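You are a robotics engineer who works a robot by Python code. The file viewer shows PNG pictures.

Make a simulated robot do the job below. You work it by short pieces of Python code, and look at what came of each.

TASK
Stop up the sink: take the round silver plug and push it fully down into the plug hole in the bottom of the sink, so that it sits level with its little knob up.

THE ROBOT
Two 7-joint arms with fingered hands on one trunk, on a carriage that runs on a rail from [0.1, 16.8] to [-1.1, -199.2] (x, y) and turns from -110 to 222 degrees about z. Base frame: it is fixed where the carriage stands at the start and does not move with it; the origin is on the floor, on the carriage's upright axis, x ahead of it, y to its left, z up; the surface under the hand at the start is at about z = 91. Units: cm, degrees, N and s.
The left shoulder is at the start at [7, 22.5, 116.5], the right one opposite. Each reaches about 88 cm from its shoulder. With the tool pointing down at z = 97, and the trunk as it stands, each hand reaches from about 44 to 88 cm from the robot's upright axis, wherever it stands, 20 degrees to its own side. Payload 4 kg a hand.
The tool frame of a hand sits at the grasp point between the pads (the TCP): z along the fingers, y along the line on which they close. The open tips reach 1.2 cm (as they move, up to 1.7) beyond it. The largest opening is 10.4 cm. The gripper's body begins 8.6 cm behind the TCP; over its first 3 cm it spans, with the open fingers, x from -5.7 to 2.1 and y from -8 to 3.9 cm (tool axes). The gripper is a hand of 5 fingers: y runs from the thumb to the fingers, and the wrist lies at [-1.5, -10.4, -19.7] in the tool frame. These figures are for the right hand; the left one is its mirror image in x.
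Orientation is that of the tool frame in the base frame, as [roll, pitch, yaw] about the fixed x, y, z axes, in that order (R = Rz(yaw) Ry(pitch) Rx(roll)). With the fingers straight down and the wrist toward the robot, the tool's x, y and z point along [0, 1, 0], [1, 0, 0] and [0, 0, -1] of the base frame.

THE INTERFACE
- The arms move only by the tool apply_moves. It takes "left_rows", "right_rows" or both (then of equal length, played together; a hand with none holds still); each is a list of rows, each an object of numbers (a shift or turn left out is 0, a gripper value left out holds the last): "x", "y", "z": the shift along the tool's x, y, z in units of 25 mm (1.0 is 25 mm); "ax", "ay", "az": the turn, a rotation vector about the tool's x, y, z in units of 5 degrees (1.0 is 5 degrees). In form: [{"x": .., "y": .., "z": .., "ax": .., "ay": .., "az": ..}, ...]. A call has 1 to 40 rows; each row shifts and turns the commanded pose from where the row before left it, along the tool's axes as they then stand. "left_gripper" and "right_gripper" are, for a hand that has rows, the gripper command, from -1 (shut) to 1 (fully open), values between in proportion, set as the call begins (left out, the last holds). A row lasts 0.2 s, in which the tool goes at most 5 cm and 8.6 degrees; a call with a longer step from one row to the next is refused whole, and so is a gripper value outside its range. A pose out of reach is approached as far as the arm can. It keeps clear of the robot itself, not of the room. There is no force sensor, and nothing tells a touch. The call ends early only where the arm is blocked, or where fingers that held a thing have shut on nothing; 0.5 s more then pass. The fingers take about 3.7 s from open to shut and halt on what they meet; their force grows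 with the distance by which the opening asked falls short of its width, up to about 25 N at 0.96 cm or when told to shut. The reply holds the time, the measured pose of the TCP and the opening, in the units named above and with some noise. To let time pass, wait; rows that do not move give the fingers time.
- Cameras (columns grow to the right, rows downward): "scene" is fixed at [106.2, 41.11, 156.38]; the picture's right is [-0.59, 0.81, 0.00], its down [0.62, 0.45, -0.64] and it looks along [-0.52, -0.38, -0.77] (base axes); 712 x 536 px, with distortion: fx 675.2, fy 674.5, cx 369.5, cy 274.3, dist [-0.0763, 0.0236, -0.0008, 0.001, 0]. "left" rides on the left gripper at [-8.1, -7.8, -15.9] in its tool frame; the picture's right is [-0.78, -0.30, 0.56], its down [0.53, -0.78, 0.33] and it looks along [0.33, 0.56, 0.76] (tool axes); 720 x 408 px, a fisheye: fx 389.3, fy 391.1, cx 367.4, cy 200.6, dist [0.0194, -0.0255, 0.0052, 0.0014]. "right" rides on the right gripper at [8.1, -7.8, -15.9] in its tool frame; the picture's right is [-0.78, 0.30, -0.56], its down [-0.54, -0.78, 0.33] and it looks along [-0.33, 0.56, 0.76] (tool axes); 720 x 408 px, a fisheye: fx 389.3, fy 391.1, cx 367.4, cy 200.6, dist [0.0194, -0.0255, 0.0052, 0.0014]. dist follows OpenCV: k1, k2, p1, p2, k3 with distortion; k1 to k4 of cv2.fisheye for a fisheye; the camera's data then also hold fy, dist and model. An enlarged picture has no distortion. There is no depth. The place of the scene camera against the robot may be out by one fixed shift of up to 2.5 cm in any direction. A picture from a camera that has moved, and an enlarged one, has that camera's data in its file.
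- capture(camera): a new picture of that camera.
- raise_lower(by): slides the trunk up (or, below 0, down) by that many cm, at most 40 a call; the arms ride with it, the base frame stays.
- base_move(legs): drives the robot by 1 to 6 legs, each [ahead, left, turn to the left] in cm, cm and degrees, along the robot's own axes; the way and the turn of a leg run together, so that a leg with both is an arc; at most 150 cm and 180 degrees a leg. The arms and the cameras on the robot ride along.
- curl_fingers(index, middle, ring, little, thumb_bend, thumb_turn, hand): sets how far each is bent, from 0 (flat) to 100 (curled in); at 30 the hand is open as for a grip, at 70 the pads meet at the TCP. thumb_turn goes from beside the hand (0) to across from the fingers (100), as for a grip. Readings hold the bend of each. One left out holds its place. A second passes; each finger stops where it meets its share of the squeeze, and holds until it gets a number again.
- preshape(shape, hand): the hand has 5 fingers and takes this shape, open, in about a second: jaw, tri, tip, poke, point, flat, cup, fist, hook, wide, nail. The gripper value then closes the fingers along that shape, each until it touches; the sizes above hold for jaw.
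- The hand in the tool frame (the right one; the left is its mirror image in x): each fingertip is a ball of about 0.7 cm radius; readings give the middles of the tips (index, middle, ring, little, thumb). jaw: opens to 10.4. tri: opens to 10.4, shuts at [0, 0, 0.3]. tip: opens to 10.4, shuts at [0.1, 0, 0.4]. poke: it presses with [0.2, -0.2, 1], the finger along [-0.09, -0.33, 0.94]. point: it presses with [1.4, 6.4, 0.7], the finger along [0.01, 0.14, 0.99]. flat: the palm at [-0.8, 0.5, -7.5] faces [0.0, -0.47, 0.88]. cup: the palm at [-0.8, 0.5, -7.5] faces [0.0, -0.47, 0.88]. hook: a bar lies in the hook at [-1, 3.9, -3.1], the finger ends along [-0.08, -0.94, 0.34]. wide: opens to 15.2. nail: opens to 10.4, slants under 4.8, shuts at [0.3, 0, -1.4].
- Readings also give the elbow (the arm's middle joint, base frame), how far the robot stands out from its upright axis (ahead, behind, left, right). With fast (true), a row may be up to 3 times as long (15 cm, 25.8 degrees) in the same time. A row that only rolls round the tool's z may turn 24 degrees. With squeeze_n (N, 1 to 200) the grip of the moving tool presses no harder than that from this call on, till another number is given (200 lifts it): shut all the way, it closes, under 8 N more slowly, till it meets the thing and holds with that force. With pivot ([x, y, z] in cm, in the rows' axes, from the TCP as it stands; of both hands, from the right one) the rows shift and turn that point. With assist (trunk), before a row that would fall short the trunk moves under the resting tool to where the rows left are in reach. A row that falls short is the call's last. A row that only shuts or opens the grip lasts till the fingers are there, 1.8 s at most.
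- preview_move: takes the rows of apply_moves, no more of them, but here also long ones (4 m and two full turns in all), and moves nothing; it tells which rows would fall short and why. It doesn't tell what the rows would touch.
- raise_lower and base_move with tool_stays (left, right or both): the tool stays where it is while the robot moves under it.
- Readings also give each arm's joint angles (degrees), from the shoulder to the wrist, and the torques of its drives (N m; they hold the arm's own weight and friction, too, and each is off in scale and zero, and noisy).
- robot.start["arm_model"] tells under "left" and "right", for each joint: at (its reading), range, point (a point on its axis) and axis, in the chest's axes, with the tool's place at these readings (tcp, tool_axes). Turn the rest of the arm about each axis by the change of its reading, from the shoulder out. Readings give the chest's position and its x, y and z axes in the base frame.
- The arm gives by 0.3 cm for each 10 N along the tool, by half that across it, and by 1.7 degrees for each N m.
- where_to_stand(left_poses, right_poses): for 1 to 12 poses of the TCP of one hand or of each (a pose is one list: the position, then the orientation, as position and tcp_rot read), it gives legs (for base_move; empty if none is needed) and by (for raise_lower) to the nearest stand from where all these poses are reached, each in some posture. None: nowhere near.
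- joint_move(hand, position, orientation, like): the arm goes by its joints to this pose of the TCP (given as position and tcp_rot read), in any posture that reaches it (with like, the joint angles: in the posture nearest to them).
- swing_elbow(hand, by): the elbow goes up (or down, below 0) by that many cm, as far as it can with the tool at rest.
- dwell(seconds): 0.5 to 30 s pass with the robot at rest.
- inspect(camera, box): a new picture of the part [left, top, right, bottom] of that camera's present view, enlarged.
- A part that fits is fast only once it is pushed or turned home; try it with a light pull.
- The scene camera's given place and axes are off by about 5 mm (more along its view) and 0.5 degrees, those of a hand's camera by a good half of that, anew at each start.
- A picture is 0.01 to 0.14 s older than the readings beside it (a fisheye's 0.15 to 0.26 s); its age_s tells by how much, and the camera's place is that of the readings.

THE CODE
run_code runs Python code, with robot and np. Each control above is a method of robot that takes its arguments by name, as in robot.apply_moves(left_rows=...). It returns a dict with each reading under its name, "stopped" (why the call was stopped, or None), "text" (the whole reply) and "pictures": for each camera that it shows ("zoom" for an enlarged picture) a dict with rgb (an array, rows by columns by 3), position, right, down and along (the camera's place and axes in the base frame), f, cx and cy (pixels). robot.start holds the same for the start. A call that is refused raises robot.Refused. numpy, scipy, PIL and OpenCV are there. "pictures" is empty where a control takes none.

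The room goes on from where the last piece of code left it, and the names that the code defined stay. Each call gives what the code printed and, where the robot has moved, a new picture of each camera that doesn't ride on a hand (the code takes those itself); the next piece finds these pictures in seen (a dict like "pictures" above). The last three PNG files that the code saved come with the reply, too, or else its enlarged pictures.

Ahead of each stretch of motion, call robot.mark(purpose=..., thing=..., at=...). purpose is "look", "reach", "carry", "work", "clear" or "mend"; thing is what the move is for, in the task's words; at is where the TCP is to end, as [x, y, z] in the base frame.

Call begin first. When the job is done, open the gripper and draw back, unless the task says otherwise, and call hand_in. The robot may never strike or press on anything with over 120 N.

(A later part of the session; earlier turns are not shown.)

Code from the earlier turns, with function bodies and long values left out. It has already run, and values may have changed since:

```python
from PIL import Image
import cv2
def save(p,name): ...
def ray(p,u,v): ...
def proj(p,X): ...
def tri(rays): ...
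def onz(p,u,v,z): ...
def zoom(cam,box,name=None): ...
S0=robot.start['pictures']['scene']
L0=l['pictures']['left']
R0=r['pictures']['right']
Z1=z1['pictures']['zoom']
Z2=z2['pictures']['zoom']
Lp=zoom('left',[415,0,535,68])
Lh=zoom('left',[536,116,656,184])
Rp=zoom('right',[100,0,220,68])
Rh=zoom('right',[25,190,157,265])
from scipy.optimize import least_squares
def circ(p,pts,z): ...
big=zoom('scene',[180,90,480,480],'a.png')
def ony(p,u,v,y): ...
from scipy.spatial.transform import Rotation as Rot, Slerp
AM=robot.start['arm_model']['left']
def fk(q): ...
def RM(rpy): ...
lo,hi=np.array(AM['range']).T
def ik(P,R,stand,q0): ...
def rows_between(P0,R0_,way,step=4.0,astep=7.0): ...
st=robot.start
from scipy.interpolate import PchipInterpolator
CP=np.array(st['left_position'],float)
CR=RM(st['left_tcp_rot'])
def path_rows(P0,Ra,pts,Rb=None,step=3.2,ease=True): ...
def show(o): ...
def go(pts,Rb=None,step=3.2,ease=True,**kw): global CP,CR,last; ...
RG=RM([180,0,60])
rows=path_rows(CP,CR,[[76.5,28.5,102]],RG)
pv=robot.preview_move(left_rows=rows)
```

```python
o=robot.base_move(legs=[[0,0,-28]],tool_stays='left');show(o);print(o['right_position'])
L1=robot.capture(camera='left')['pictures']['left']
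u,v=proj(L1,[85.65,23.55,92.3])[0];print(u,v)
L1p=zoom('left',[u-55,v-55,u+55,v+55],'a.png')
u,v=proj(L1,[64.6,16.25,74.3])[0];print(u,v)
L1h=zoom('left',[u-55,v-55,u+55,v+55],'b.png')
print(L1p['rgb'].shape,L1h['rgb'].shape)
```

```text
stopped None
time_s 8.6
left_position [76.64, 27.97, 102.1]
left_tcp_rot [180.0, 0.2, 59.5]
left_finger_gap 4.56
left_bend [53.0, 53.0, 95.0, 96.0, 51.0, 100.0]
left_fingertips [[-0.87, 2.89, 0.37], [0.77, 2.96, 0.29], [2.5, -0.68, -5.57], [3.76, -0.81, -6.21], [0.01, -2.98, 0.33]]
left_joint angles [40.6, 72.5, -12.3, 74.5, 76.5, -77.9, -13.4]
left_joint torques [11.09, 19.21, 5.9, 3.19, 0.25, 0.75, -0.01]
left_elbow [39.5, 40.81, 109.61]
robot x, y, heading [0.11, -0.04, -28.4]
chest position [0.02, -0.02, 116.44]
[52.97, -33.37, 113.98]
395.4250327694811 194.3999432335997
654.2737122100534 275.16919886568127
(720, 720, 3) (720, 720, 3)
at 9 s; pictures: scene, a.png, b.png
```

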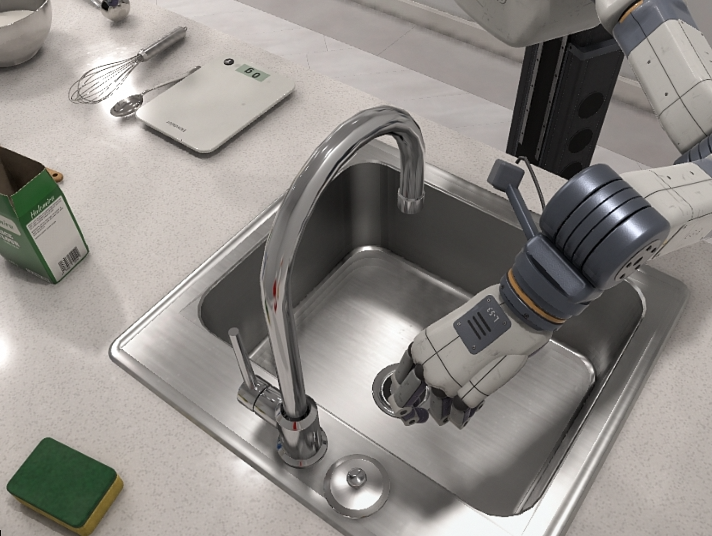

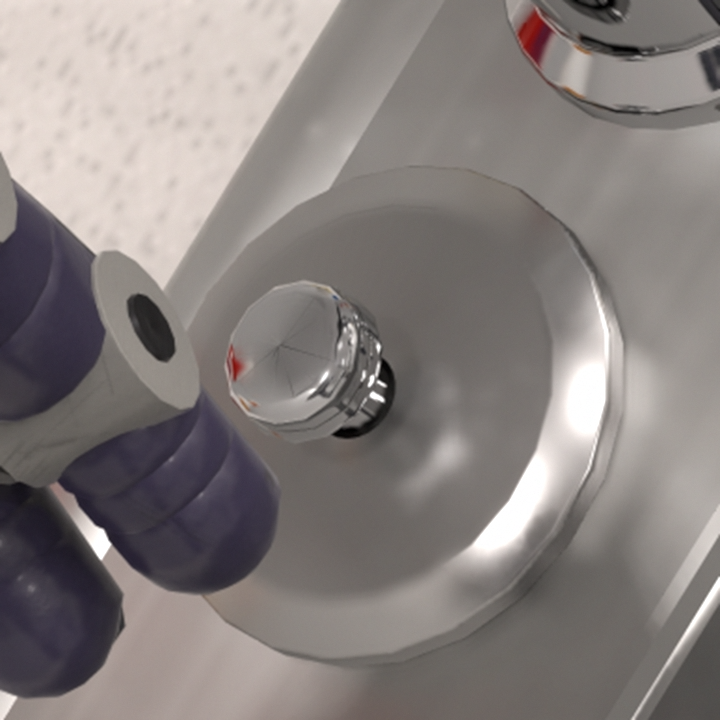

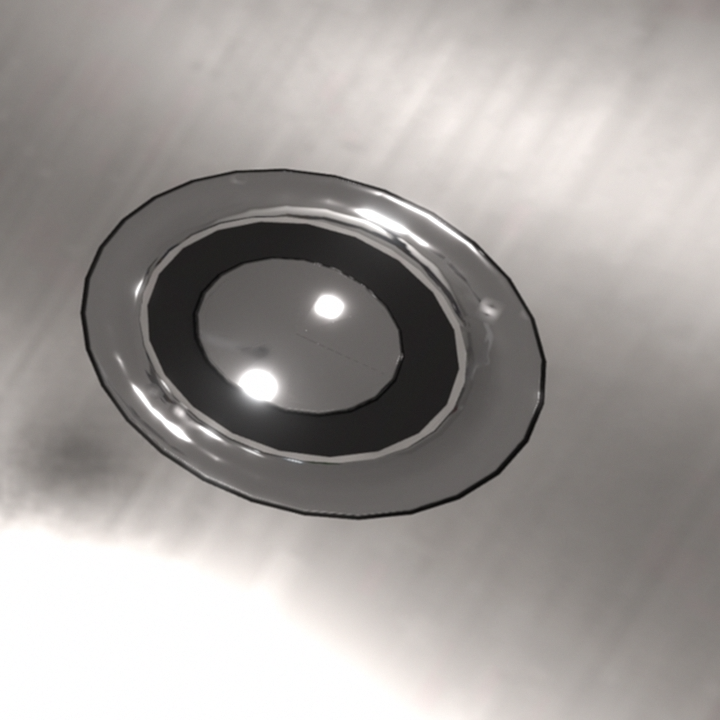

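```python
print('knob top', tri([ray(Lp,197,283),ray(Rp,338,982-720),ray(L1p,281,347)]), tri([ray(Z1,358,213),ray(L1p,281,347)]),tri([ray(Rp,338,982-720),ray(L1p,281,347)]))
for z in (93.5,93.75,94): print(z,onz(L1p,281,347,z),onz(Z1,358,213,z))
dpts=[(410,166),(520,190),(582,257),(612,350),(590,470),(520,580),(400,652),(300,657),(207,598),(250,240),(330,187)]
for z in (91.2,91.4,91.6,91.8,92):
    print(z,circ(L1p,dpts,z),circ(Z1,[(360,97),(186,270),(537,260),(360,437),(237,148),(480,146),(240,395),(490,383)],z),circ(Lp,[(111,385),(347,290),(285,232),(180,446),(262,418),(325,352),(135,318)],z))
for z in (74,74.3,74.6):
  print(z,'hole outer',circ(L1h,[(81,312),(546,365),(280,169),(360,518),(130,208),(515,455)],z),circ(Z2,[(183,268),(530,275),(350,120),(365,425)],z)[0],circ(Lh,[(160,390),(485,362),(335,255),(310,500)],z)[0],circ(Rh,[(254,360),(570,340),(420,234),(405,467)],z)[0])
def overlay(p,circles,name,pts=()):
    im=p['rgb'].copy()
    t=np.linspace(0,2*np.pi,48,endpoint=False)
    for (c,r_,col) in circles:
        X=np.array(c)+r_*np.stack([np.cos(t),np.sin(t),0*t],1)
        for u,v in proj(p,X): cv2.circle(im,(int(round(u)),int(round(v))),1,col,-1)
    for X in pts:
        u,v=proj(p,X)[0];cv2.drawMarker(im,(int(round(u)),int(round(v))),(255,255,0),cv2.MARKER_CROSS,12,1)
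    if name: Image.fromarray(im).save(name)
    return im
K=onz(L1p,281,347,93.75)
tips=np.array(o['left_position'])+np.array(o['left_fingertips'])@RM(o['left_tcp_rot']).T
overlay(L1p,[([K[0],K[1],93.55],0.9,(255,0,0)),([K[0],K[1],93.2],1.08,(0,255,0)),([K[0],K[1],92.1],0.6,(0,255,255)),([K[0],K[1],91.5],3.4,(0,0,255))],'a.png',tips);
```

```text
knob top (array([85.79, 23.68, 93.61]), [0.25, 0.1, 0.25]) (array([85.46, 24.13, 93.91]), [0.2, 0.2]) (array([86.17, 23.9 , 93.21]), [0.07, 0.07])
93.5 [85.86 23.92 93.5 ] [85.3  24.23 93.5 ]
93.75 [85.66 23.94 93.75] [85.38 24.29 93.75]
94 [85.45 23.95 94.  ] [85.47 24.36 94.  ]
91.2 (array([85.88, 23.9 ,  3.49]), np.float64(0.06714505879164623)) (array([85.3 , 24.24,  3.33]), np.float64(0.05215653773841966)) (array([86.03, 23.45,  3.49]), np.float64(0.05898485389651276))
91.4 (array([85.74, 23.91,  3.47]), np.float64(0.06664639517157411)) (array([85.36, 24.29,  3.32]), np.float64(0.051996499276300234)) (array([85.79, 23.49,  3.47]), np.float64(0.05868551436619107))
91.6 (array([85.59, 23.92,  3.44]), np.float64(0.06614773153401776)) (array([85.43, 24.34,  3.31]), np.float64(0.05183646080542026)) (array([85.56, 23.52,  3.46]), np.float64(0.05838617484675135))
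91.8 (array([85.44, 23.93,  3.41]), np.float64(0.0656490679144146)) (array([85.49, 24.39,  3.3 ]), np.float64(0.05167642234551462)) (array([85.32, 23.55,  3.44]), np.float64(0.058086835318355234))
92 (array([85.29, 23.94,  3.39]), np.float64(0.06515040427050733)) (array([85.56, 24.45,  3.29]), np.float64(0.05151638388016666)) (array([85.09, 23.58,  3.42]), np.float64(0.05778749580280307))
74 hole outer (array([64.43, 16.46,  4.63]), np.float64(0.053336657123137954)) [64.77 16.81  4.52] [64.52 16.07  4.59] [64.88 16.39  4.59]
74.3 hole outer (array([64.44, 16.52,  4.6 ]), np.float64(0.05297406937472804)) [64.92 16.9   4.5 ] [64.39 16.14  4.57] [64.82 16.33  4.56]
74.6 hole outer (array([64.46, 16.58,  4.57]), np.float64(0.05261148164486862)) [65.08 16.99  4.49] [64.26 16.22  4.54] [64.77 16.26  4.54]
at 9 s; pictures: a.png
```

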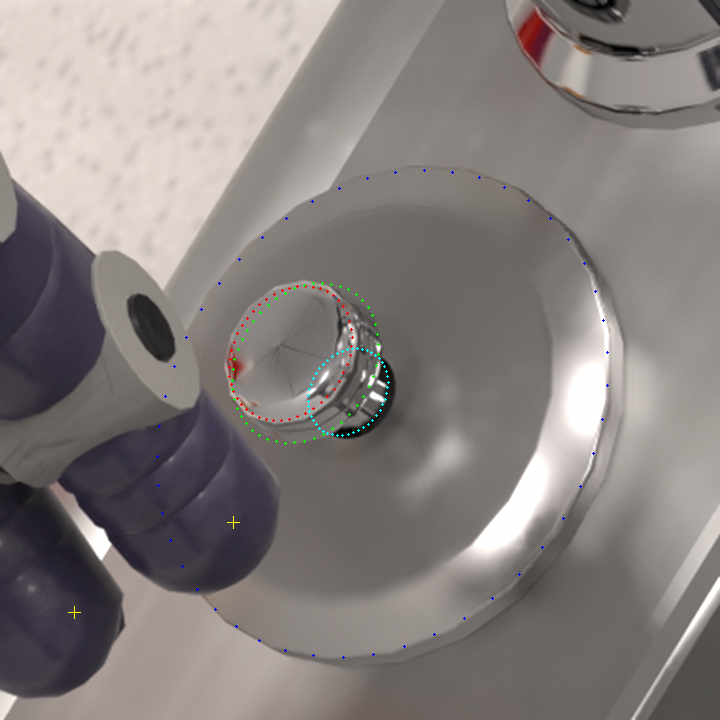

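```python
o=robot.capture(camera='left')
CP=np.array(o['left_position'],float);CR=RM(o['left_tcp_rot'])
go([[83.3,25.2,98.6],[85.55,23.85,95.8]],RG,step=2.5)
def look(X,half=55,shalf=50,name='a.png',sname='b.png'):
    c=robot.capture(camera='left');L=c['pictures']['left']
    u,v=proj(L,X)[0];a=zoom('left',[u-half,v-half,u+half,min(v+half,408)],name)
    u,v=proj(S0,X)[0];v=min(v,536-shalf);b=zoom('scene',[u-shalf,v-shalf,u+shalf,v+shalf],sname)
    return c,a,b
c2,L2p,S2p=look([85.55,23.8,93.8],half=75,shalf=60)
```

```text
Traceback (most recent call last):
  File "code10", line 3, in <module>
    CP=np.array(o['left_position'],float);CR=RM(o['left_tcp_rot'])
                ~^^^^^^^^^^^^^^^^^
KeyError: 'left_position'
at 9 s; pictures: none, as the robot has not moved
```

```python
CP=np.array([76.64,27.97,102.1]);CR=RM([180,0.2,59.5])
go([[83.3,25.2,98.6],[85.55,23.85,95.8]],RG,step=2.5)
def look(X,half=55,shalf=50,name='a.png',sname='b.png'):
    L=robot.capture(camera='left')['pictures']['left']
    u,v=proj(L,X)[0];a=zoom('left',[u-half,v-half,u+half,min(v+half,408)],name)
    u,v=proj(S0,X)[0];v=min(v,536-shalf);b=zoom('scene',[u-shalf,v-shalf,u+shalf,v+shalf],sname)
    return L,a,b
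L2,L2p,S2p=look([85.55,23.8,93.8],half=75,shalf=60)
```

```text
stopped None
time_s 10.4
left_position [85.65, 23.67, 95.94]
left_tcp_rot [-180.0, 0.0, 60.1]
left_finger_gap 4.56
left_bend [53.0, 53.0, 95.0, 96.0, 51.0, 100.0]
left_fingertips [[-0.87, 2.89, 0.37], [0.77, 2.96, 0.29], [2.5, -0.68, -5.57], [3.76, -0.81, -6.21], [0.01, -2.98, 0.33]]
left_joint angles [60.4, 53.9, -22.4, 47.5, 62.5, -72.9, -25.3]
left_joint torques [16.08, 12.99, 3.77, 5.77, 0.33, 0.69, -0.02]
left_elbow [46.32, 31.19, 107.88]
robot x, y, heading [0.11, -0.04, -28.4]
chest position [0.04, -0.07, 116.44]
at 10 s; pictures: scene, a.png, b.png
```

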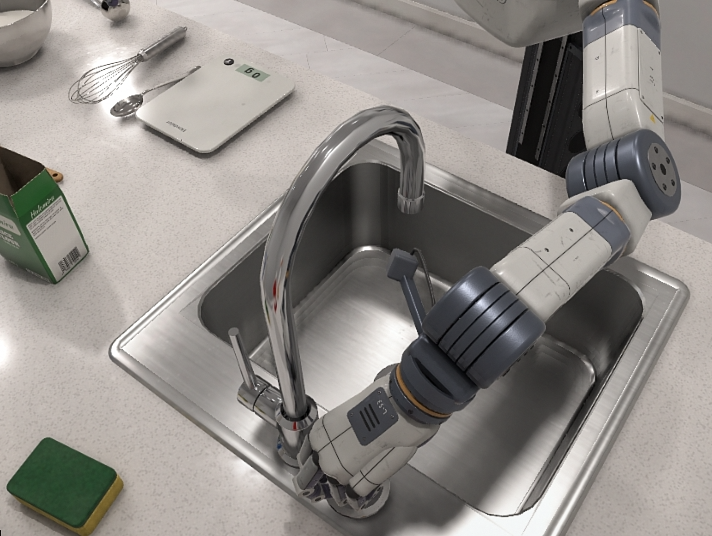

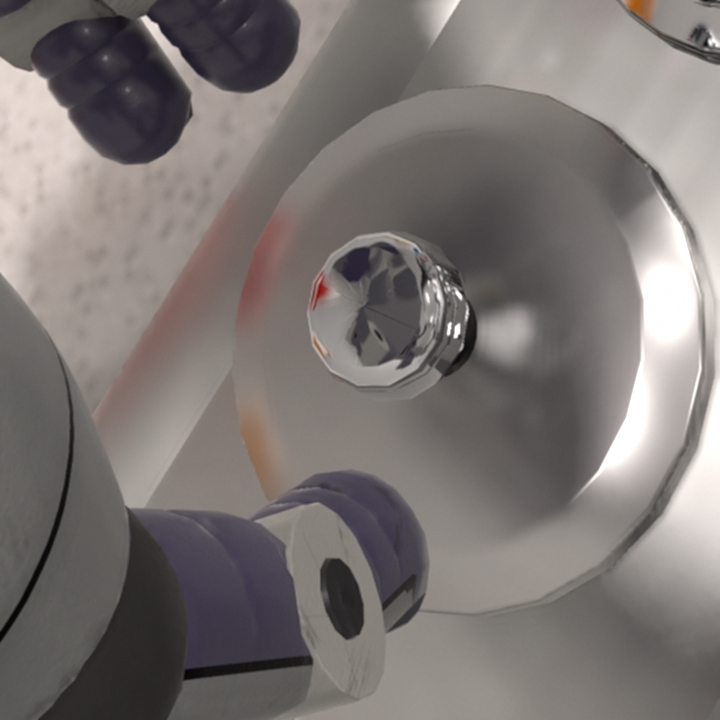

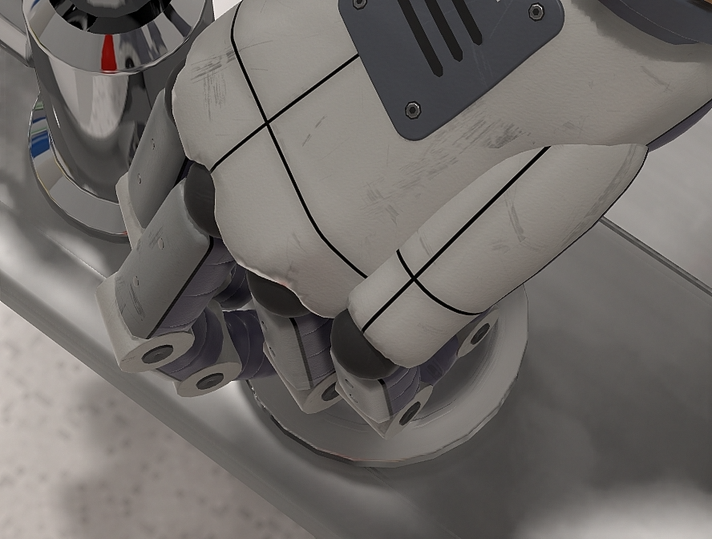

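```python
print(tri([ray(L1p,281,347),ray(L2p,364,303)]),tri([ray(Lp,197,283),ray(L2p,364,303)]),tri([ray(Rp,338,262),ray(L2p,364,303)]))
for z in (93.5,93.75,94): print(z,onz(L2p,364,303,z))
d2=[(480,85),(590,120),(655,170),(703,300),(700,410),(650,520),(560,588),(440,612),(265,490),(234,370),(260,230),(360,122)]
for z in (91.2,91.4,91.6,91.8): print(z,circ(L2p,d2,z),circ(L1p,dpts,z)[0])
def tipsof(o): return np.array(o['left_position'])+np.array(o['left_fingertips'])@RM(o['left_tcp_rot']).T
K=onz(L2p,364,303,93.75)
overlay(L2p,[([K[0],K[1],93.55],0.9,(255,0,0)),([K[0],K[1],93.2],1.08,(0,255,0)),([K[0],K[1],92.0],0.6,(0,255,255)),([K[0],K[1],91.5],3.44,(0,0,255))],'a.png',tipsof(last));
print(L2p['f'])
```

```text
(array([86.75, 23.75, 92.17]), [0.18, 0.18]) (array([85.82, 23.43, 93.48]), [0.01, 0.01]) (array([85.28, 23.29, 94.36]), [0.02, 0.02])
93.5 [85.81 23.41 93.5 ]
93.75 [85.66 23.38 93.75]
94 [85.51 23.34 94.  ]
91.2 (array([85.78, 23.42,  3.46]), np.float64(0.06971273743902007)) [85.88 23.9   3.49]
91.4 (array([85.68, 23.39,  3.43]), np.float64(0.06904080741232788)) [85.74 23.91  3.47]
91.6 (array([85.57, 23.36,  3.4 ]), np.float64(0.06836887738745645)) [85.59 23.92  3.44]
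91.8 (array([85.47, 23.34,  3.36]), np.float64(0.06769694737304288)) [85.44 23.93  3.41]
1727.3
at 10 s; pictures: a.png
```

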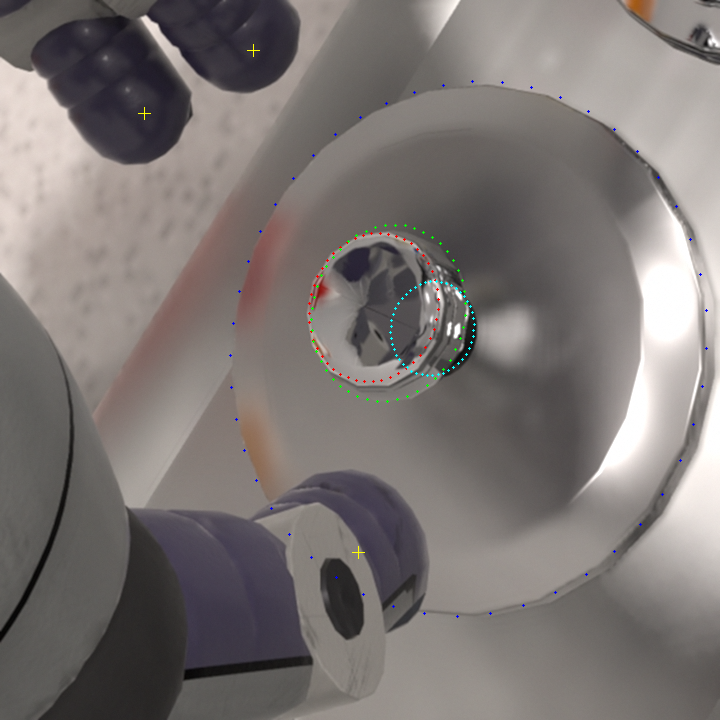

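```python
print(L1['position'],L1p['position'],L1h['position'],L1p['along'],L2['position'],L2p['position'],L2p['along'])
L3,L3p,S3p=look([85.55,23.8,93.8],half=75,shalf=60)
print(L3p['position'],L3p['along'],L3p['cx'],L3p['cy'],L2p['cx'],L2p['cy'])
overlay(L3p,[([K[0],K[1],93.55],0.9,(255,0,0)),([K[0],K[1],91.5],3.44,(0,0,255))],'a.png',tipsof(last));
im=overlay(L3,[([85.4,16.4,91.3],2.8,(255,0,0)),([64.5,16.25,74.3],4.55,(255,0,0))],None,tipsof(last))
Image.fromarray(im).resize((1440,816)).save('b.png')
```

```text
[ 66.02  25.04 118.13] [ 66.02  25.04 118.13] [ 66.02  25.04 118.13] [ 0.65  0.01 -0.76] [ 74.87  20.5  111.95] [ 74.87  20.5  111.95] [ 0.65  0.01 -0.76]
[ 74.87  20.5  111.95] [ 0.65  0.01 -0.76] 227.5 -41.0 227.5 -41.0
at 10 s; pictures: a.png, b.png
```

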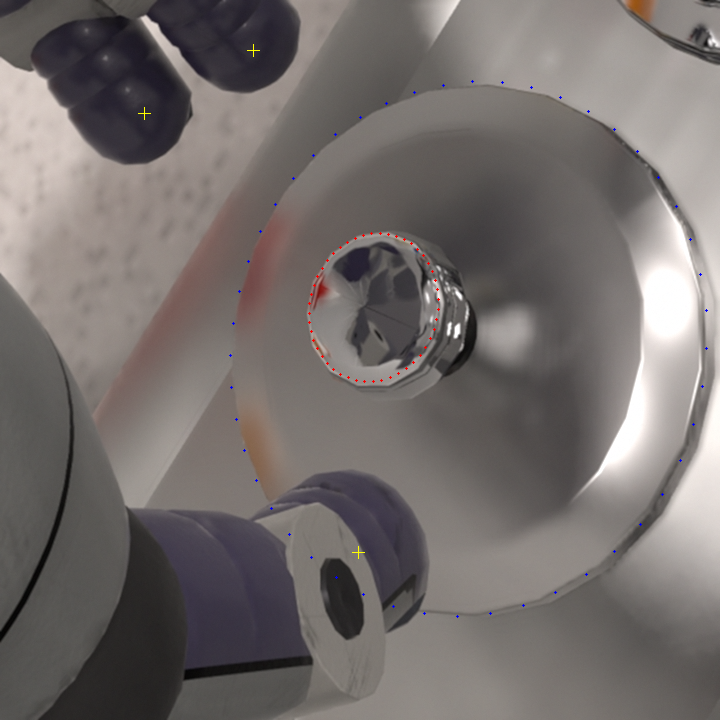

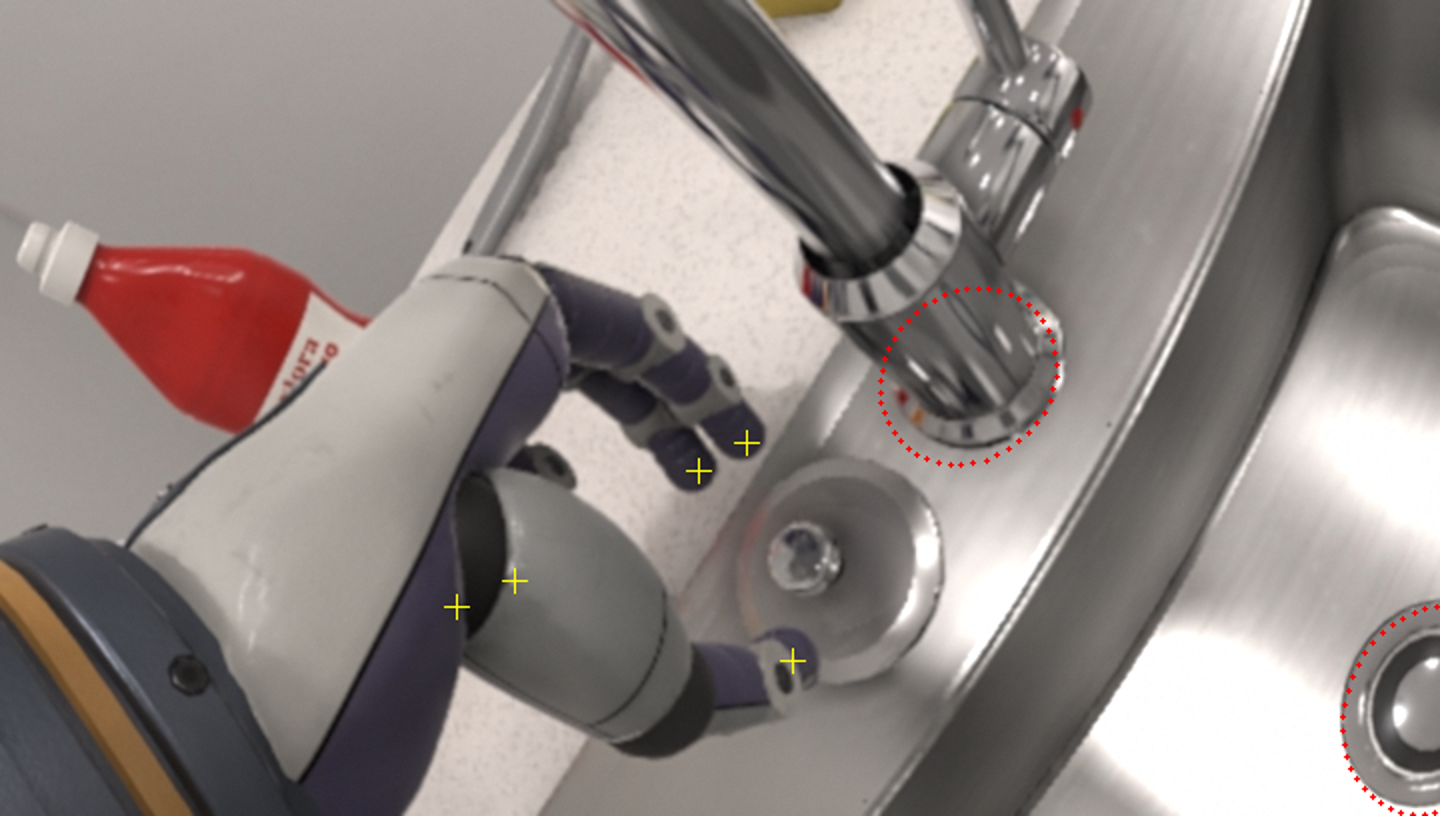

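```python
robot.mark(purpose='reach',thing='round silver plug',at=[85.52,23.45,93.2])
go([CP+[-0.13,-0.22,-2.72]],step=1.0,left_gripper=-0.3)
L4,L4p,S4p=look([85.6,23.4,93.3],half=85,shalf=60)
```

```text
stopped None
time_s 11.5
left_position [85.53, 23.66, 93.1]
left_tcp_rot [179.9, 0.0, 60.1]
left_finger_gap 3.58
left_bend [56.0, 56.0, 95.0, 96.0, 56.0, 100.0]
left_fingertips [[-0.82, 2.52, 0.34], [0.88, 2.43, 0.41], [2.5, -0.68, -5.57], [3.62, -0.75, -6.23], [0.04, -2.56, 0.31]]
left_joint angles [56.6, 53.6, -21.4, 47.9, 63.2, -69.9, -25.6]
left_joint torques [13.94, 12.28, 3.52, 5.69, 0.4, 0.46, -0.13]
left_elbow [45.67, 31.39, 106.43]
robot x, y, heading [0.11, -0.04, -28.4]
chest position [0.01, -0.05, 116.45]
at 12 s; pictures: scene, a.png, b.png
```

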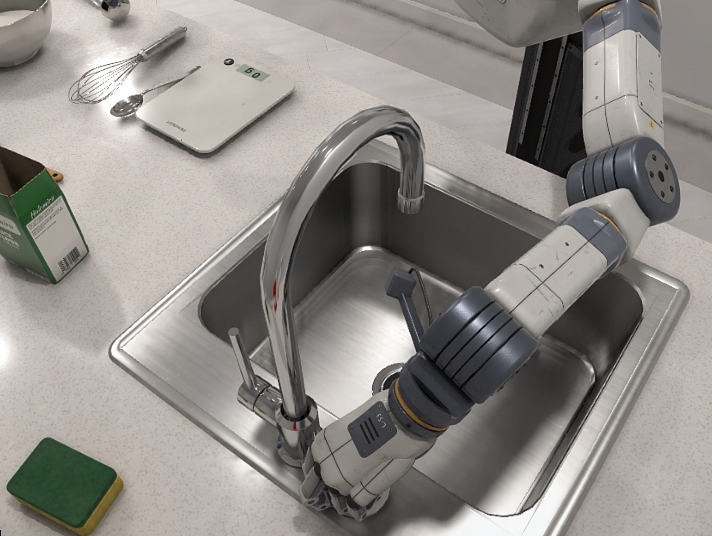

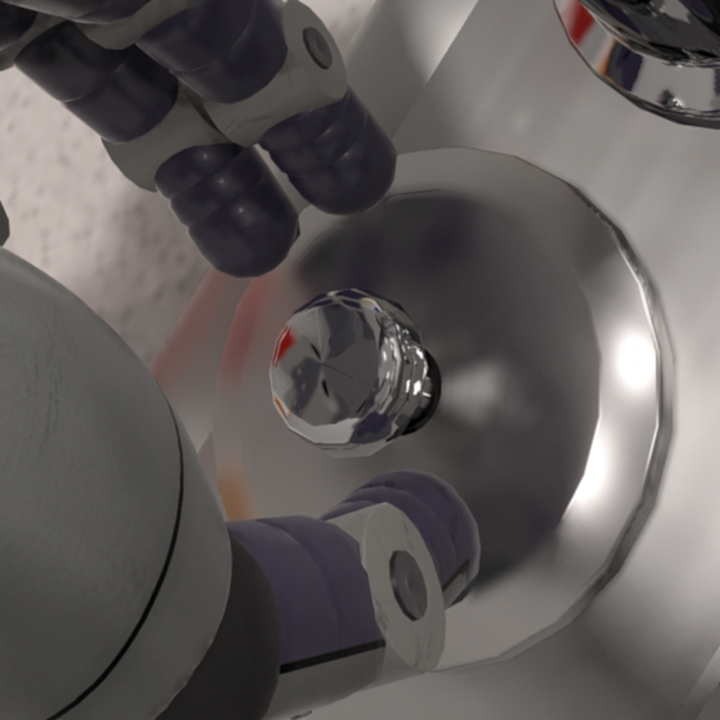

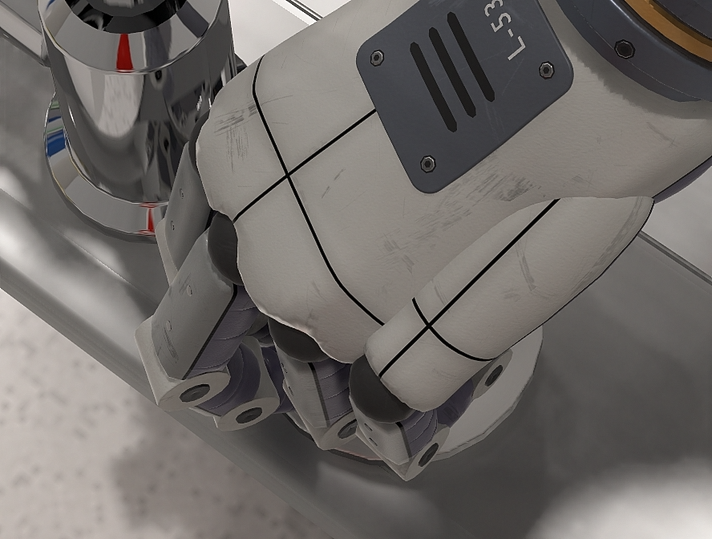

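```python
d4=[(440,148),(515,157),(580,195),(640,280),(660,380),(650,490),(595,575),(500,655),(450,668),(218,480),(218,400),(240,300)]
def totool(o,X): return (np.array(X)-o['left_position'])@RM(o['left_tcp_rot'])
for z in (91.1,91.3,91.5,91.7,91.9):
    c=circ(L4p,d4,z)[0];k=onz(L4p,323,366,z+2.25)
    print(z,c,circ(L2p,d2,z)[0],k,totool(last,k))
print(L4p['position'],totool(last,L4p['position']))
```

```text
91.1 [85.78 23.85  3.49] [85.83 23.44  3.48] [85.8  23.9  93.35] [ 0.35  0.11 -0.25]
91.3 [85.66 23.81  3.45] [85.73 23.41  3.45] [85.66 23.86 93.55] [ 0.24  0.01 -0.45]
91.5 [85.54 23.78  3.41] [85.62 23.38  3.41] [85.52 23.82 93.75] [ 0.13 -0.09 -0.65]
91.7 [85.42 23.74  3.37] [85.52 23.35  3.38] [85.38 23.78 93.95] [ 0.03 -0.18 -0.85]
91.9 [85.3  23.7   3.34] [85.41 23.32  3.35] [85.24 23.73 94.15] [-0.08 -0.28 -1.05]
[ 74.83  20.51 109.18] [ -8.06  -7.68 -16.09]
at 12 s; pictures: none, as the robot has not moved
```

```python
last=robot.apply_moves(left_rows=[{}],left_gripper=-1,squeeze_n=14);show(last)
L5,L5p,S5p=look([85.6,23.4,93.3],half=85,shalf=60)
```

```text
stopped None
time_s 13.6
left_position [85.51, 23.66, 93.08]
left_tcp_rot [179.9, 0.0, 60.1]
left_finger_gap 0.79
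left_bend [70.0, 70.0, 99.0, 100.0, 62.0, 100.0]
left_fingertips [[-0.96, 0.74, 0.31], [0.78, 0.67, 0.41], [2.47, -0.77, -6.13], [3.57, -0.75, -6.71], [-0.12, -1.9, 0.35]]
left_joint angles [56.6, 53.6, -21.4, 47.8, 63.2, -69.9, -25.6]
left_joint torques [14.09, 12.12, 3.4, 5.15, 0.46, 0.44, -0.12]
left_elbow [45.83, 31.5, 106.48]
robot x, y, heading [0.11, -0.04, -28.4]
chest position [-0.02, -0.05, 116.44]
at 14 s; pictures: scene, a.png, b.png
```

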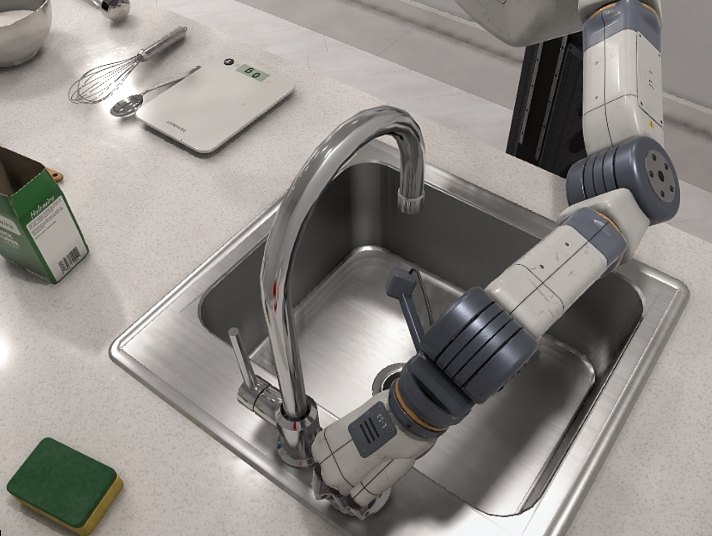

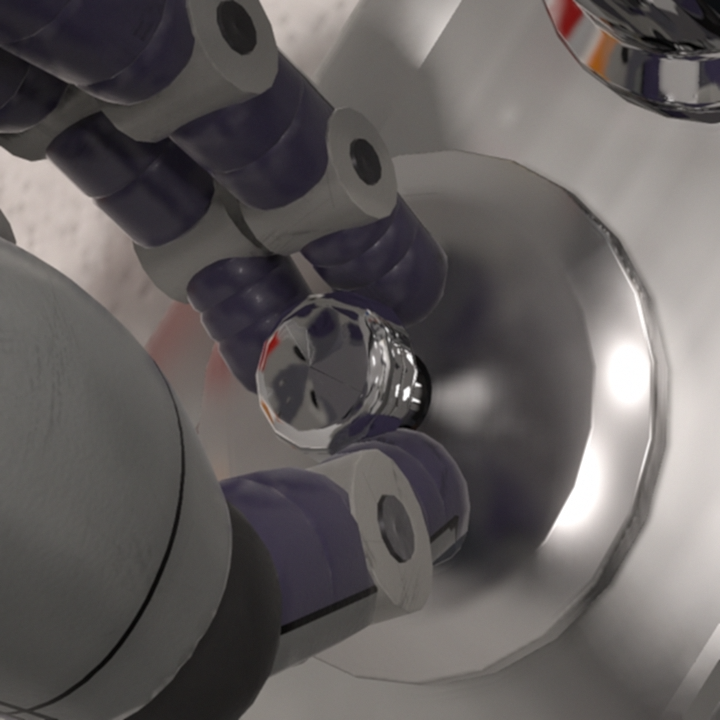

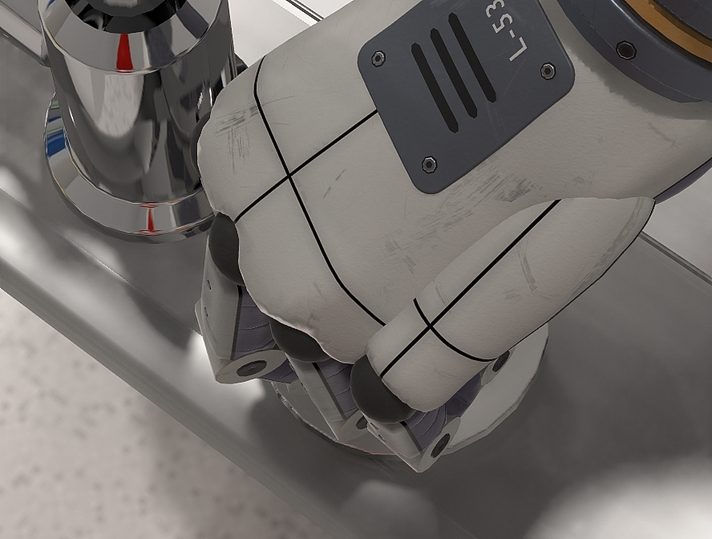

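```python
robot.mark(purpose='carry',thing='round silver plug',at=[64.5,16.35,76.3])
go([CP+[0,0,3.5]],step=0.9)
L6,L6p,S6p=look([85.6,23.4,96.8],half=85,shalf=60)
u,v=proj(robot.capture(camera='right')['pictures']['right'],[85.6,23.6,95])[0];print(u,v)
```

```text
stopped None
time_s 15.2
left_position [85.49, 23.62, 96.67]
left_tcp_rot [-180.0, 0.0, 60.1]
left_finger_gap 0.79
left_bend [70.0, 70.0, 100.0, 100.0, 62.0, 100.0]
left_fingertips [[-1.01, 0.69, 0.37], [0.78, 0.67, 0.41], [2.45, -0.54, -6.49], [3.71, -0.45, -7.09], [-0.12, -1.74, 0.35]]
left_joint angles [60.4, 54.2, -21.9, 48.8, 62.1, -73.8, -24.5]
left_joint torques [16.35, 12.97, 3.88, 5.54, 0.39, 0.62, -0.07]
left_elbow [46.31, 31.64, 107.9]
robot x, y, heading [0.11, -0.04, -28.4]
chest position [0.04, -0.05, 116.44]
-124.32789626017001 -15.950776087557244
at 15 s; pictures: scene, a.png, b.png
```

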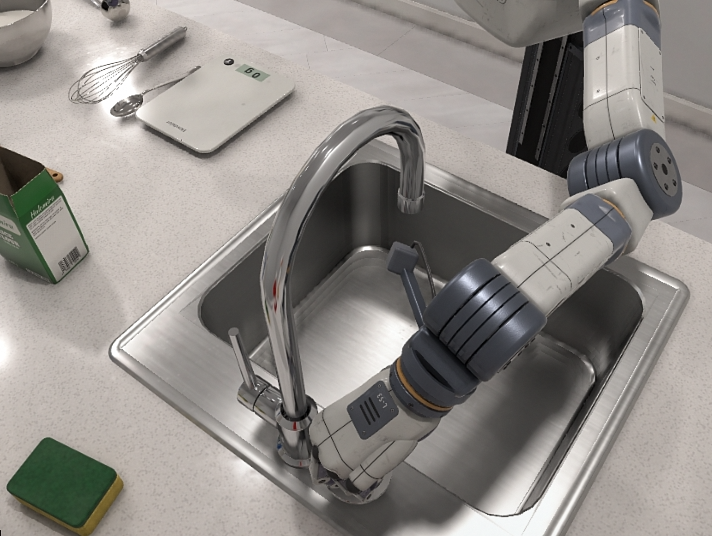

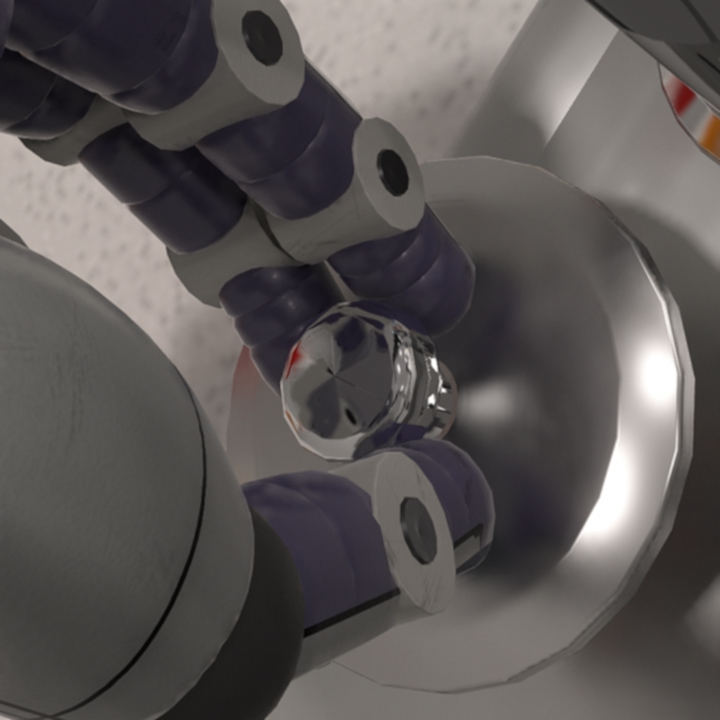

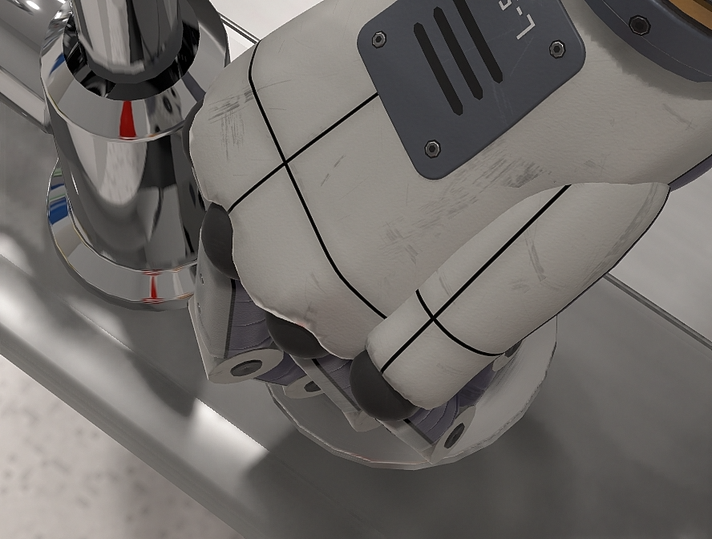

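```python
stand=(-0.05,-28.4,0)
def sim(q,P,Ts,stand=stand,R=RG):
    q=np.array(q,float);P=np.array(P,float)
    for T in Ts:
        for s in np.linspace(0,1,7)[1:]:
            q,e,pts=ik(P+(np.array(T)-P)*s,R,stand,q)
        P=np.array(T);print('  ',T,q.round(0),round(e,2),'elbow',pts[3],'w',pts[5])
sim(last['left_joint angles'],CP,[CP,[77,26.3,96.3],[70,25,92],[66,19,84],[64.7,16.4,79.5],[64.7,16.4,76]])
print(robot.preview_move(left_rows=path_rows(CP,CR,[[77,26.3,96.3],[70,25,92],[66,19,84],[64.7,16.4,79.5],[64.7,16.4,75]]))['text'])
```

```text
[85.42 23.63 96.58] [ 60.  54. -22.  49.  62. -74. -25.] 0.0 elbow [ 46.2   31.47 107.97] w [ 77.13  30.15 116.3 ]
   [77, 26.3, 96.3] [ 31.  70. -10.  76.  75. -71. -12.] 0.0 elbow [ 38.86  40.79 107.44] w [ 68.71  32.82 116.02]
   [70, 25, 92] [ -7.  72.  17.  95.  74. -64.  -2.] 0.0 elbow [ 32.96  44.7  106.46] w [ 61.71  31.52 111.72]
   [66, 19, 84] [ -9.  65.   8. 104.  60. -58.   9.] 0.0 elbow [ 31.31  43.63 101.97] w [ 57.71  25.52 103.72]
   [64.7, 16.4, 79.5] [ -7.  59.   2. 104.  52. -56.  12.] 0.0 elbow [30.76 42.15 99.02] w [56.41 22.92 99.22]
   [64.7, 16.4, 76] [ -6.  56.  -1. 101.  49. -52.  10.] 0.0 elbow [30.21 41.32 97.46] w [56.41 22.92 95.72]
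every row is in reach
left fingertips at the last pose, as now bent (base frame): [[64.8, 15.1, 74.6], [65.7, 16.7, 74.6], [65.5, 18.7, 81.5], [66.1, 19.8, 82.1], [63.1, 17.1, 74.7]]
at 15 s; pictures: scene
```

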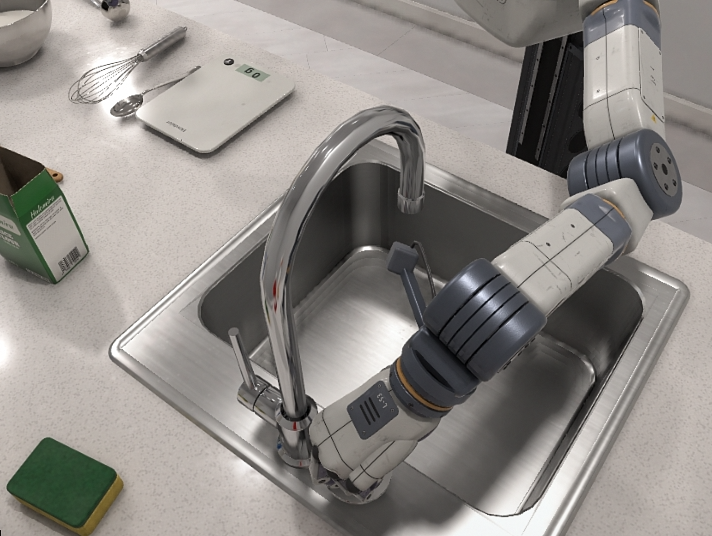

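```python
go([[77,26.3,96.3],[70.5,24.5,92],[66.5,19.5,85.5]],step=2.6)
L7,L7p,S7p=look([65.5,18,80],half=120,shalf=80)
```

```text
stopped None
time_s 18.2
left_position [66.56, 19.45, 85.56]
left_tcp_rot [-180.0, 0.0, 60.1]
left_finger_gap 0.73
left_bend [69.0, 70.0, 100.0, 100.0, 62.0, 100.0]
left_fingertips [[-0.9, 0.67, 0.43], [0.78, 0.67, 0.41], [2.5, -0.44, -6.43], [3.71, -0.45, -7.09], [-0.12, -1.74, 0.35]]
left_joint angles [-10.0, 75.2, 3.2, 103.5, 66.0, -50.4, 13.6]
left_joint torques [7.13, 21.8, 7.48, 2.39, 0.03, 0.83, -0.04]
left_elbow [32.9, 45.32, 107.57]
robot x, y, heading [0.11, -0.04, -28.4]
chest position [0.03, -0.05, 116.42]
at 18 s; pictures: scene, a.png, b.png
```

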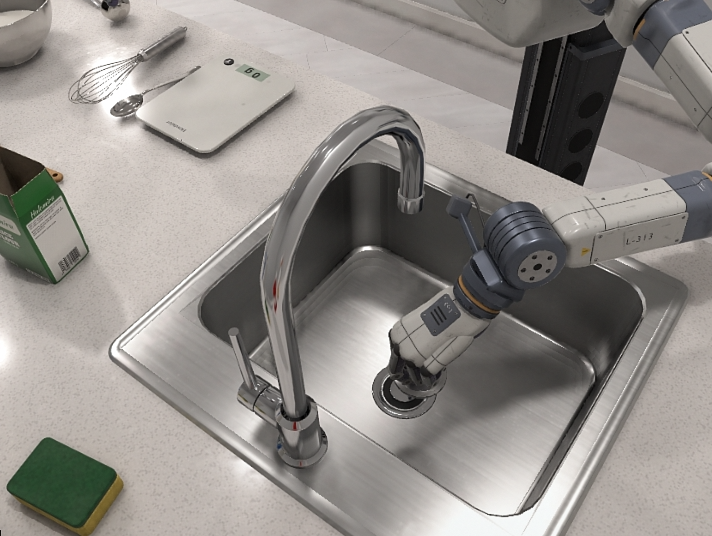

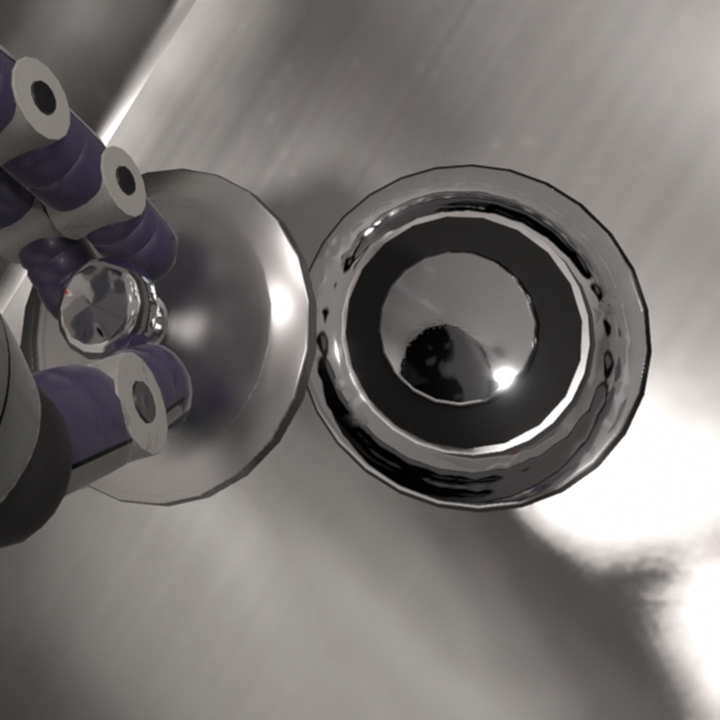

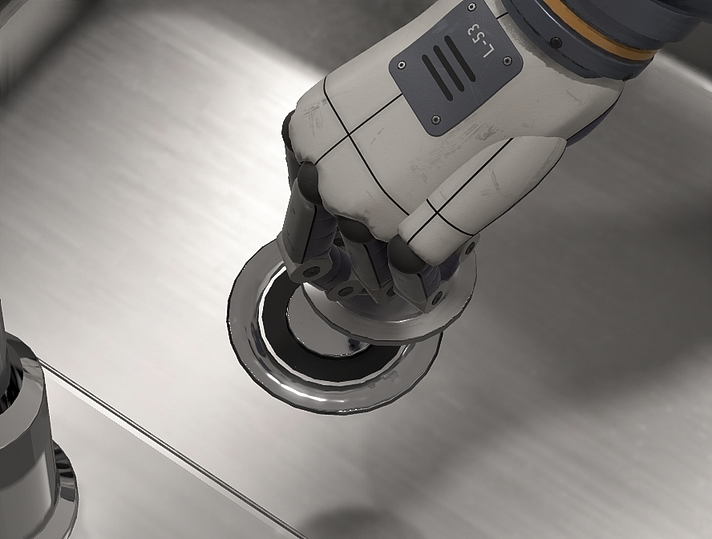

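```python
o7=last
u,v=proj(L7,[64.5,16.35,74.3])[0];H7=zoom('left',[u-68,v-68,u+68,v+68],'a.png')
u,v=proj(L7,np.array(o7['left_position'])+[-0.3,0.2,-1.5])[0];P7=zoom('left',[u-75,v-75,u+75,v+75],'b.png')
u,v=proj(S0,np.array(o7['left_position'])+[-0.3,0.7,-1.5])[0];Q7=zoom('scene',[u-45,v-45,u+45,v+45],'c.png')
```

```text
at 18 s; pictures: a.png, b.png, c.png
```

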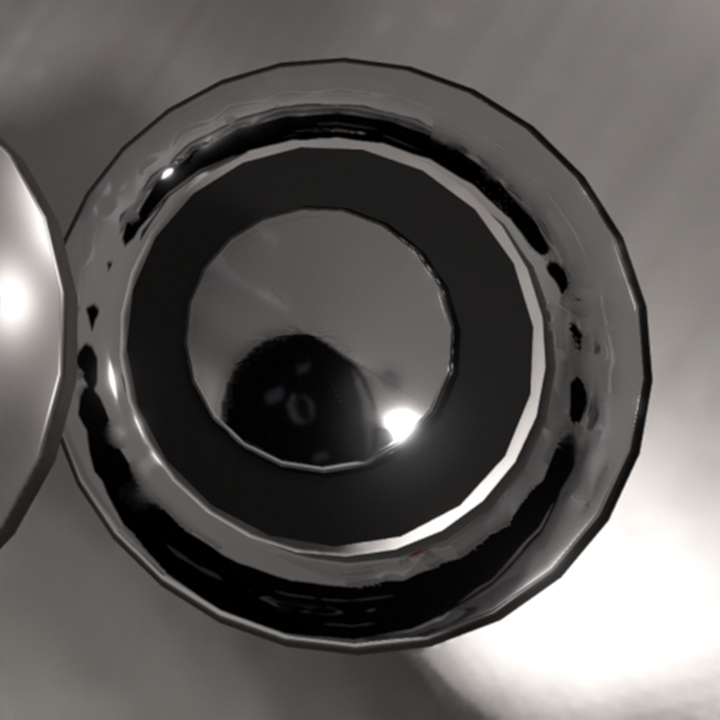

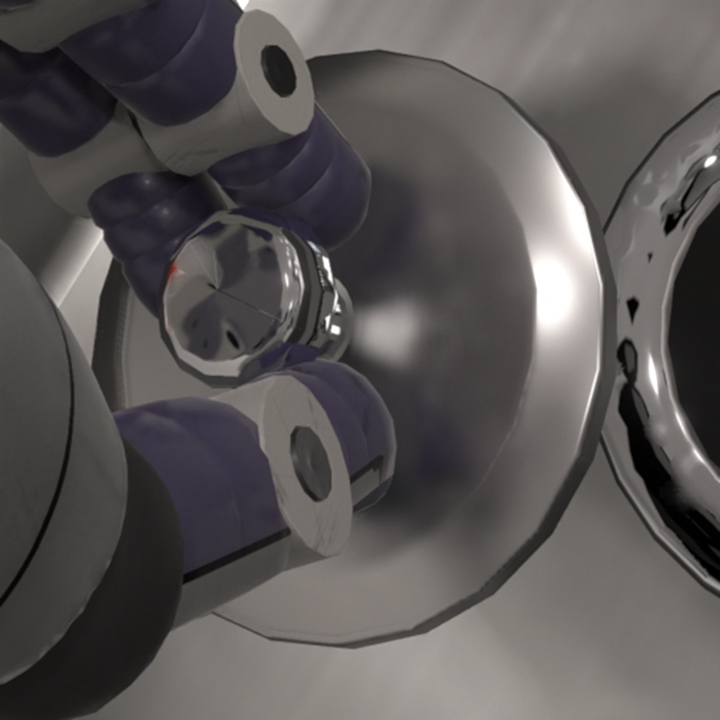

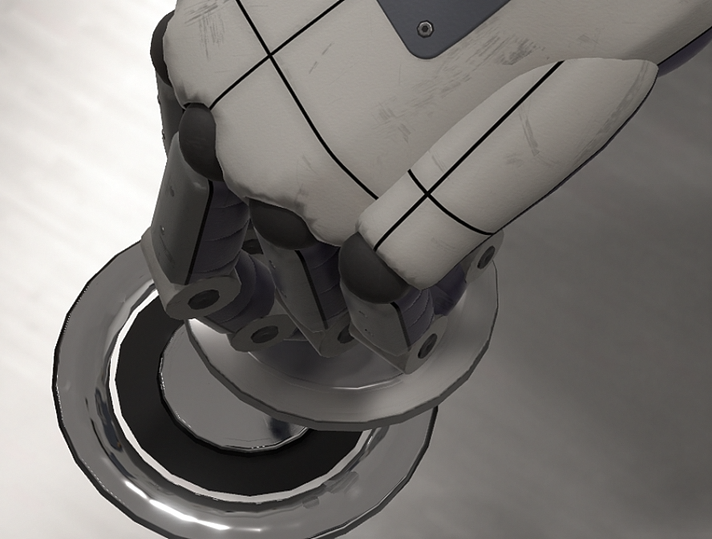

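```python
def fitplug(p,rim,apex,c0,r=3.41,h=2.25):
    def f(x):
        n=np.array([x[3],x[4],1.]);n/=np.linalg.norm(n);c=x[:3];res=[]
        for u,v in rim:
            o_,d=ray(p,u,v);X=o_+d*((c-o_)@n)/(d@n);res.append(np.linalg.norm(X-c)-r)
        if apex is not None:
            o_,d=ray(p,*apex);res+=list(2*np.cross(c+h*n-o_,d))
        return res
    s=least_squares(f,[*c0,0,0]);return s.x[:3],np.degrees(np.arctan(s.x[3:])),np.abs(s.fun).max()
print('on deck',fitplug(L4p,d4,(323,366),[85.5,23.8,91.5]),fitplug(L2p,d2,(364,303),[85.5,23.8,91.5]))
d7=[(380,50),(450,65),(505,98),(553,150),(585,215),(603,290),(599,370),(580,445),(545,515),(490,580),(420,625),(340,641),(270,636),(212,611),(93,360),(100,300),(112,258)]
f7=fitplug(P7,d7,(213,287),[66,19.6,84]);print('held',f7,f7[0]-o7['left_position'],totool(o7,f7[0]))
h7=[(345,58),(415,68),(478,90),(535,126),(585,178),(623,238),(646,305),(652,380),(640,452),(610,520),(563,578),(503,620),(432,647),(358,654),(285,643),(215,617),(155,577),(105,522),(70,462),(85,205),(120,155),(165,112),(220,80),(280,62)]
b7=[(350,148),(445,185),(512,262),(533,335),(522,425),(470,500),(390,540),(300,543),(220,512),(160,450),(128,350),(145,262),(200,188),(275,153)]
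for z in (73.7,74,74.3,74.6,74.9):
    print(z,circ(H7,h7,z),circ(H7,b7,z),circ(L1h,[(81,312),(546,365),(280,169),(360,518),(130,208),(515,455)],z)[0],circ(Lh,[(160,390),(485,362),(335,255),(310,500)],z)[0])
```

```text
on deck (array([85.54, 23.78, 91.5 ]), array([-0.57,  0.92]), np.float64(0.059296832791519094)) (array([85.61, 23.37, 91.54]), array([ 0.03, -0.1 ]), np.float64(0.06366509847381652))
held (array([66.5 , 19.72, 84.26]), array([ 0.99, -0.89]), np.float64(0.03630419192879586)) [-0.06  0.27 -1.3 ] [ 0.2  -0.19  1.3 ]
73.7 (array([64.62, 16.48,  4.68]), np.float64(0.04968515806729279)) (array([64.64, 16.51,  3.16]), np.float64(0.02263101190836192)) [64.42 16.4   4.66] [64.65 16.    4.62]
74 (array([64.53, 16.48,  4.63]), np.float64(0.049148987285723145)) (array([64.55, 16.51,  3.13]), np.float64(0.022386792358952246)) [64.43 16.46  4.63] [64.52 16.07  4.59]
74.3 (array([64.43, 16.48,  4.58]), np.float64(0.04861281650109106)) (array([64.46, 16.51,  3.1 ]), np.float64(0.022142572807354544)) [64.44 16.52  4.6 ] [64.39 16.14  4.57]
74.6 (array([64.34, 16.48,  4.53]), np.float64(0.04807664574069914)) (array([64.36, 16.51,  3.06]), np.float64(0.021898353248068325)) [64.46 16.58  4.57] [64.26 16.22  4.54]
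74.9 (array([64.25, 16.47,  4.48]), np.float64(0.04754047496687175)) (array([64.27, 16.51,  3.03]), np.float64(0.021654133689804844)) [64.47 16.63  4.53] [64.12 16.29  4.52]
at 18 s; pictures: none, as the robot has not moved
```

```python
robot.mark(purpose='carry',thing='round silver plug',at=[64.5,16.25,75.9])
go([[64.8,16.8,80.8],[64.45,16.28,77.4]],step=2.0)
o8=last
L8,L8p,S8p=look([64.45,16.5,75.2],half=105,shalf=50)
```

```text
stopped None
time_s 20.1
left_position [64.56, 16.1, 77.62]
left_tcp_rot [179.9, 0.0, 60.1]
left_finger_gap 0.82
left_bend [70.0, 70.0, 100.0, 100.0, 62.0, 100.0]
left_fingertips [[-0.89, 0.77, 0.5], [0.78, 0.67, 0.41], [2.5, -0.44, -6.43], [3.71, -0.45, -7.09], [0.02, -1.83, 0.29]]
left_joint angles [-5.0, 64.7, -7.8, 102.9, 51.7, -48.1, 17.9]
left_joint torques [6.52, 19.8, 6.64, 4.12, -0.2, 0.77, 0.07]
left_elbow [31.74, 43.4, 101.31]
robot x, y, heading [0.11, -0.04, -28.4]
chest position [0.03, -0.05, 116.42]
at 20 s; pictures: scene, a.png, b.png
```

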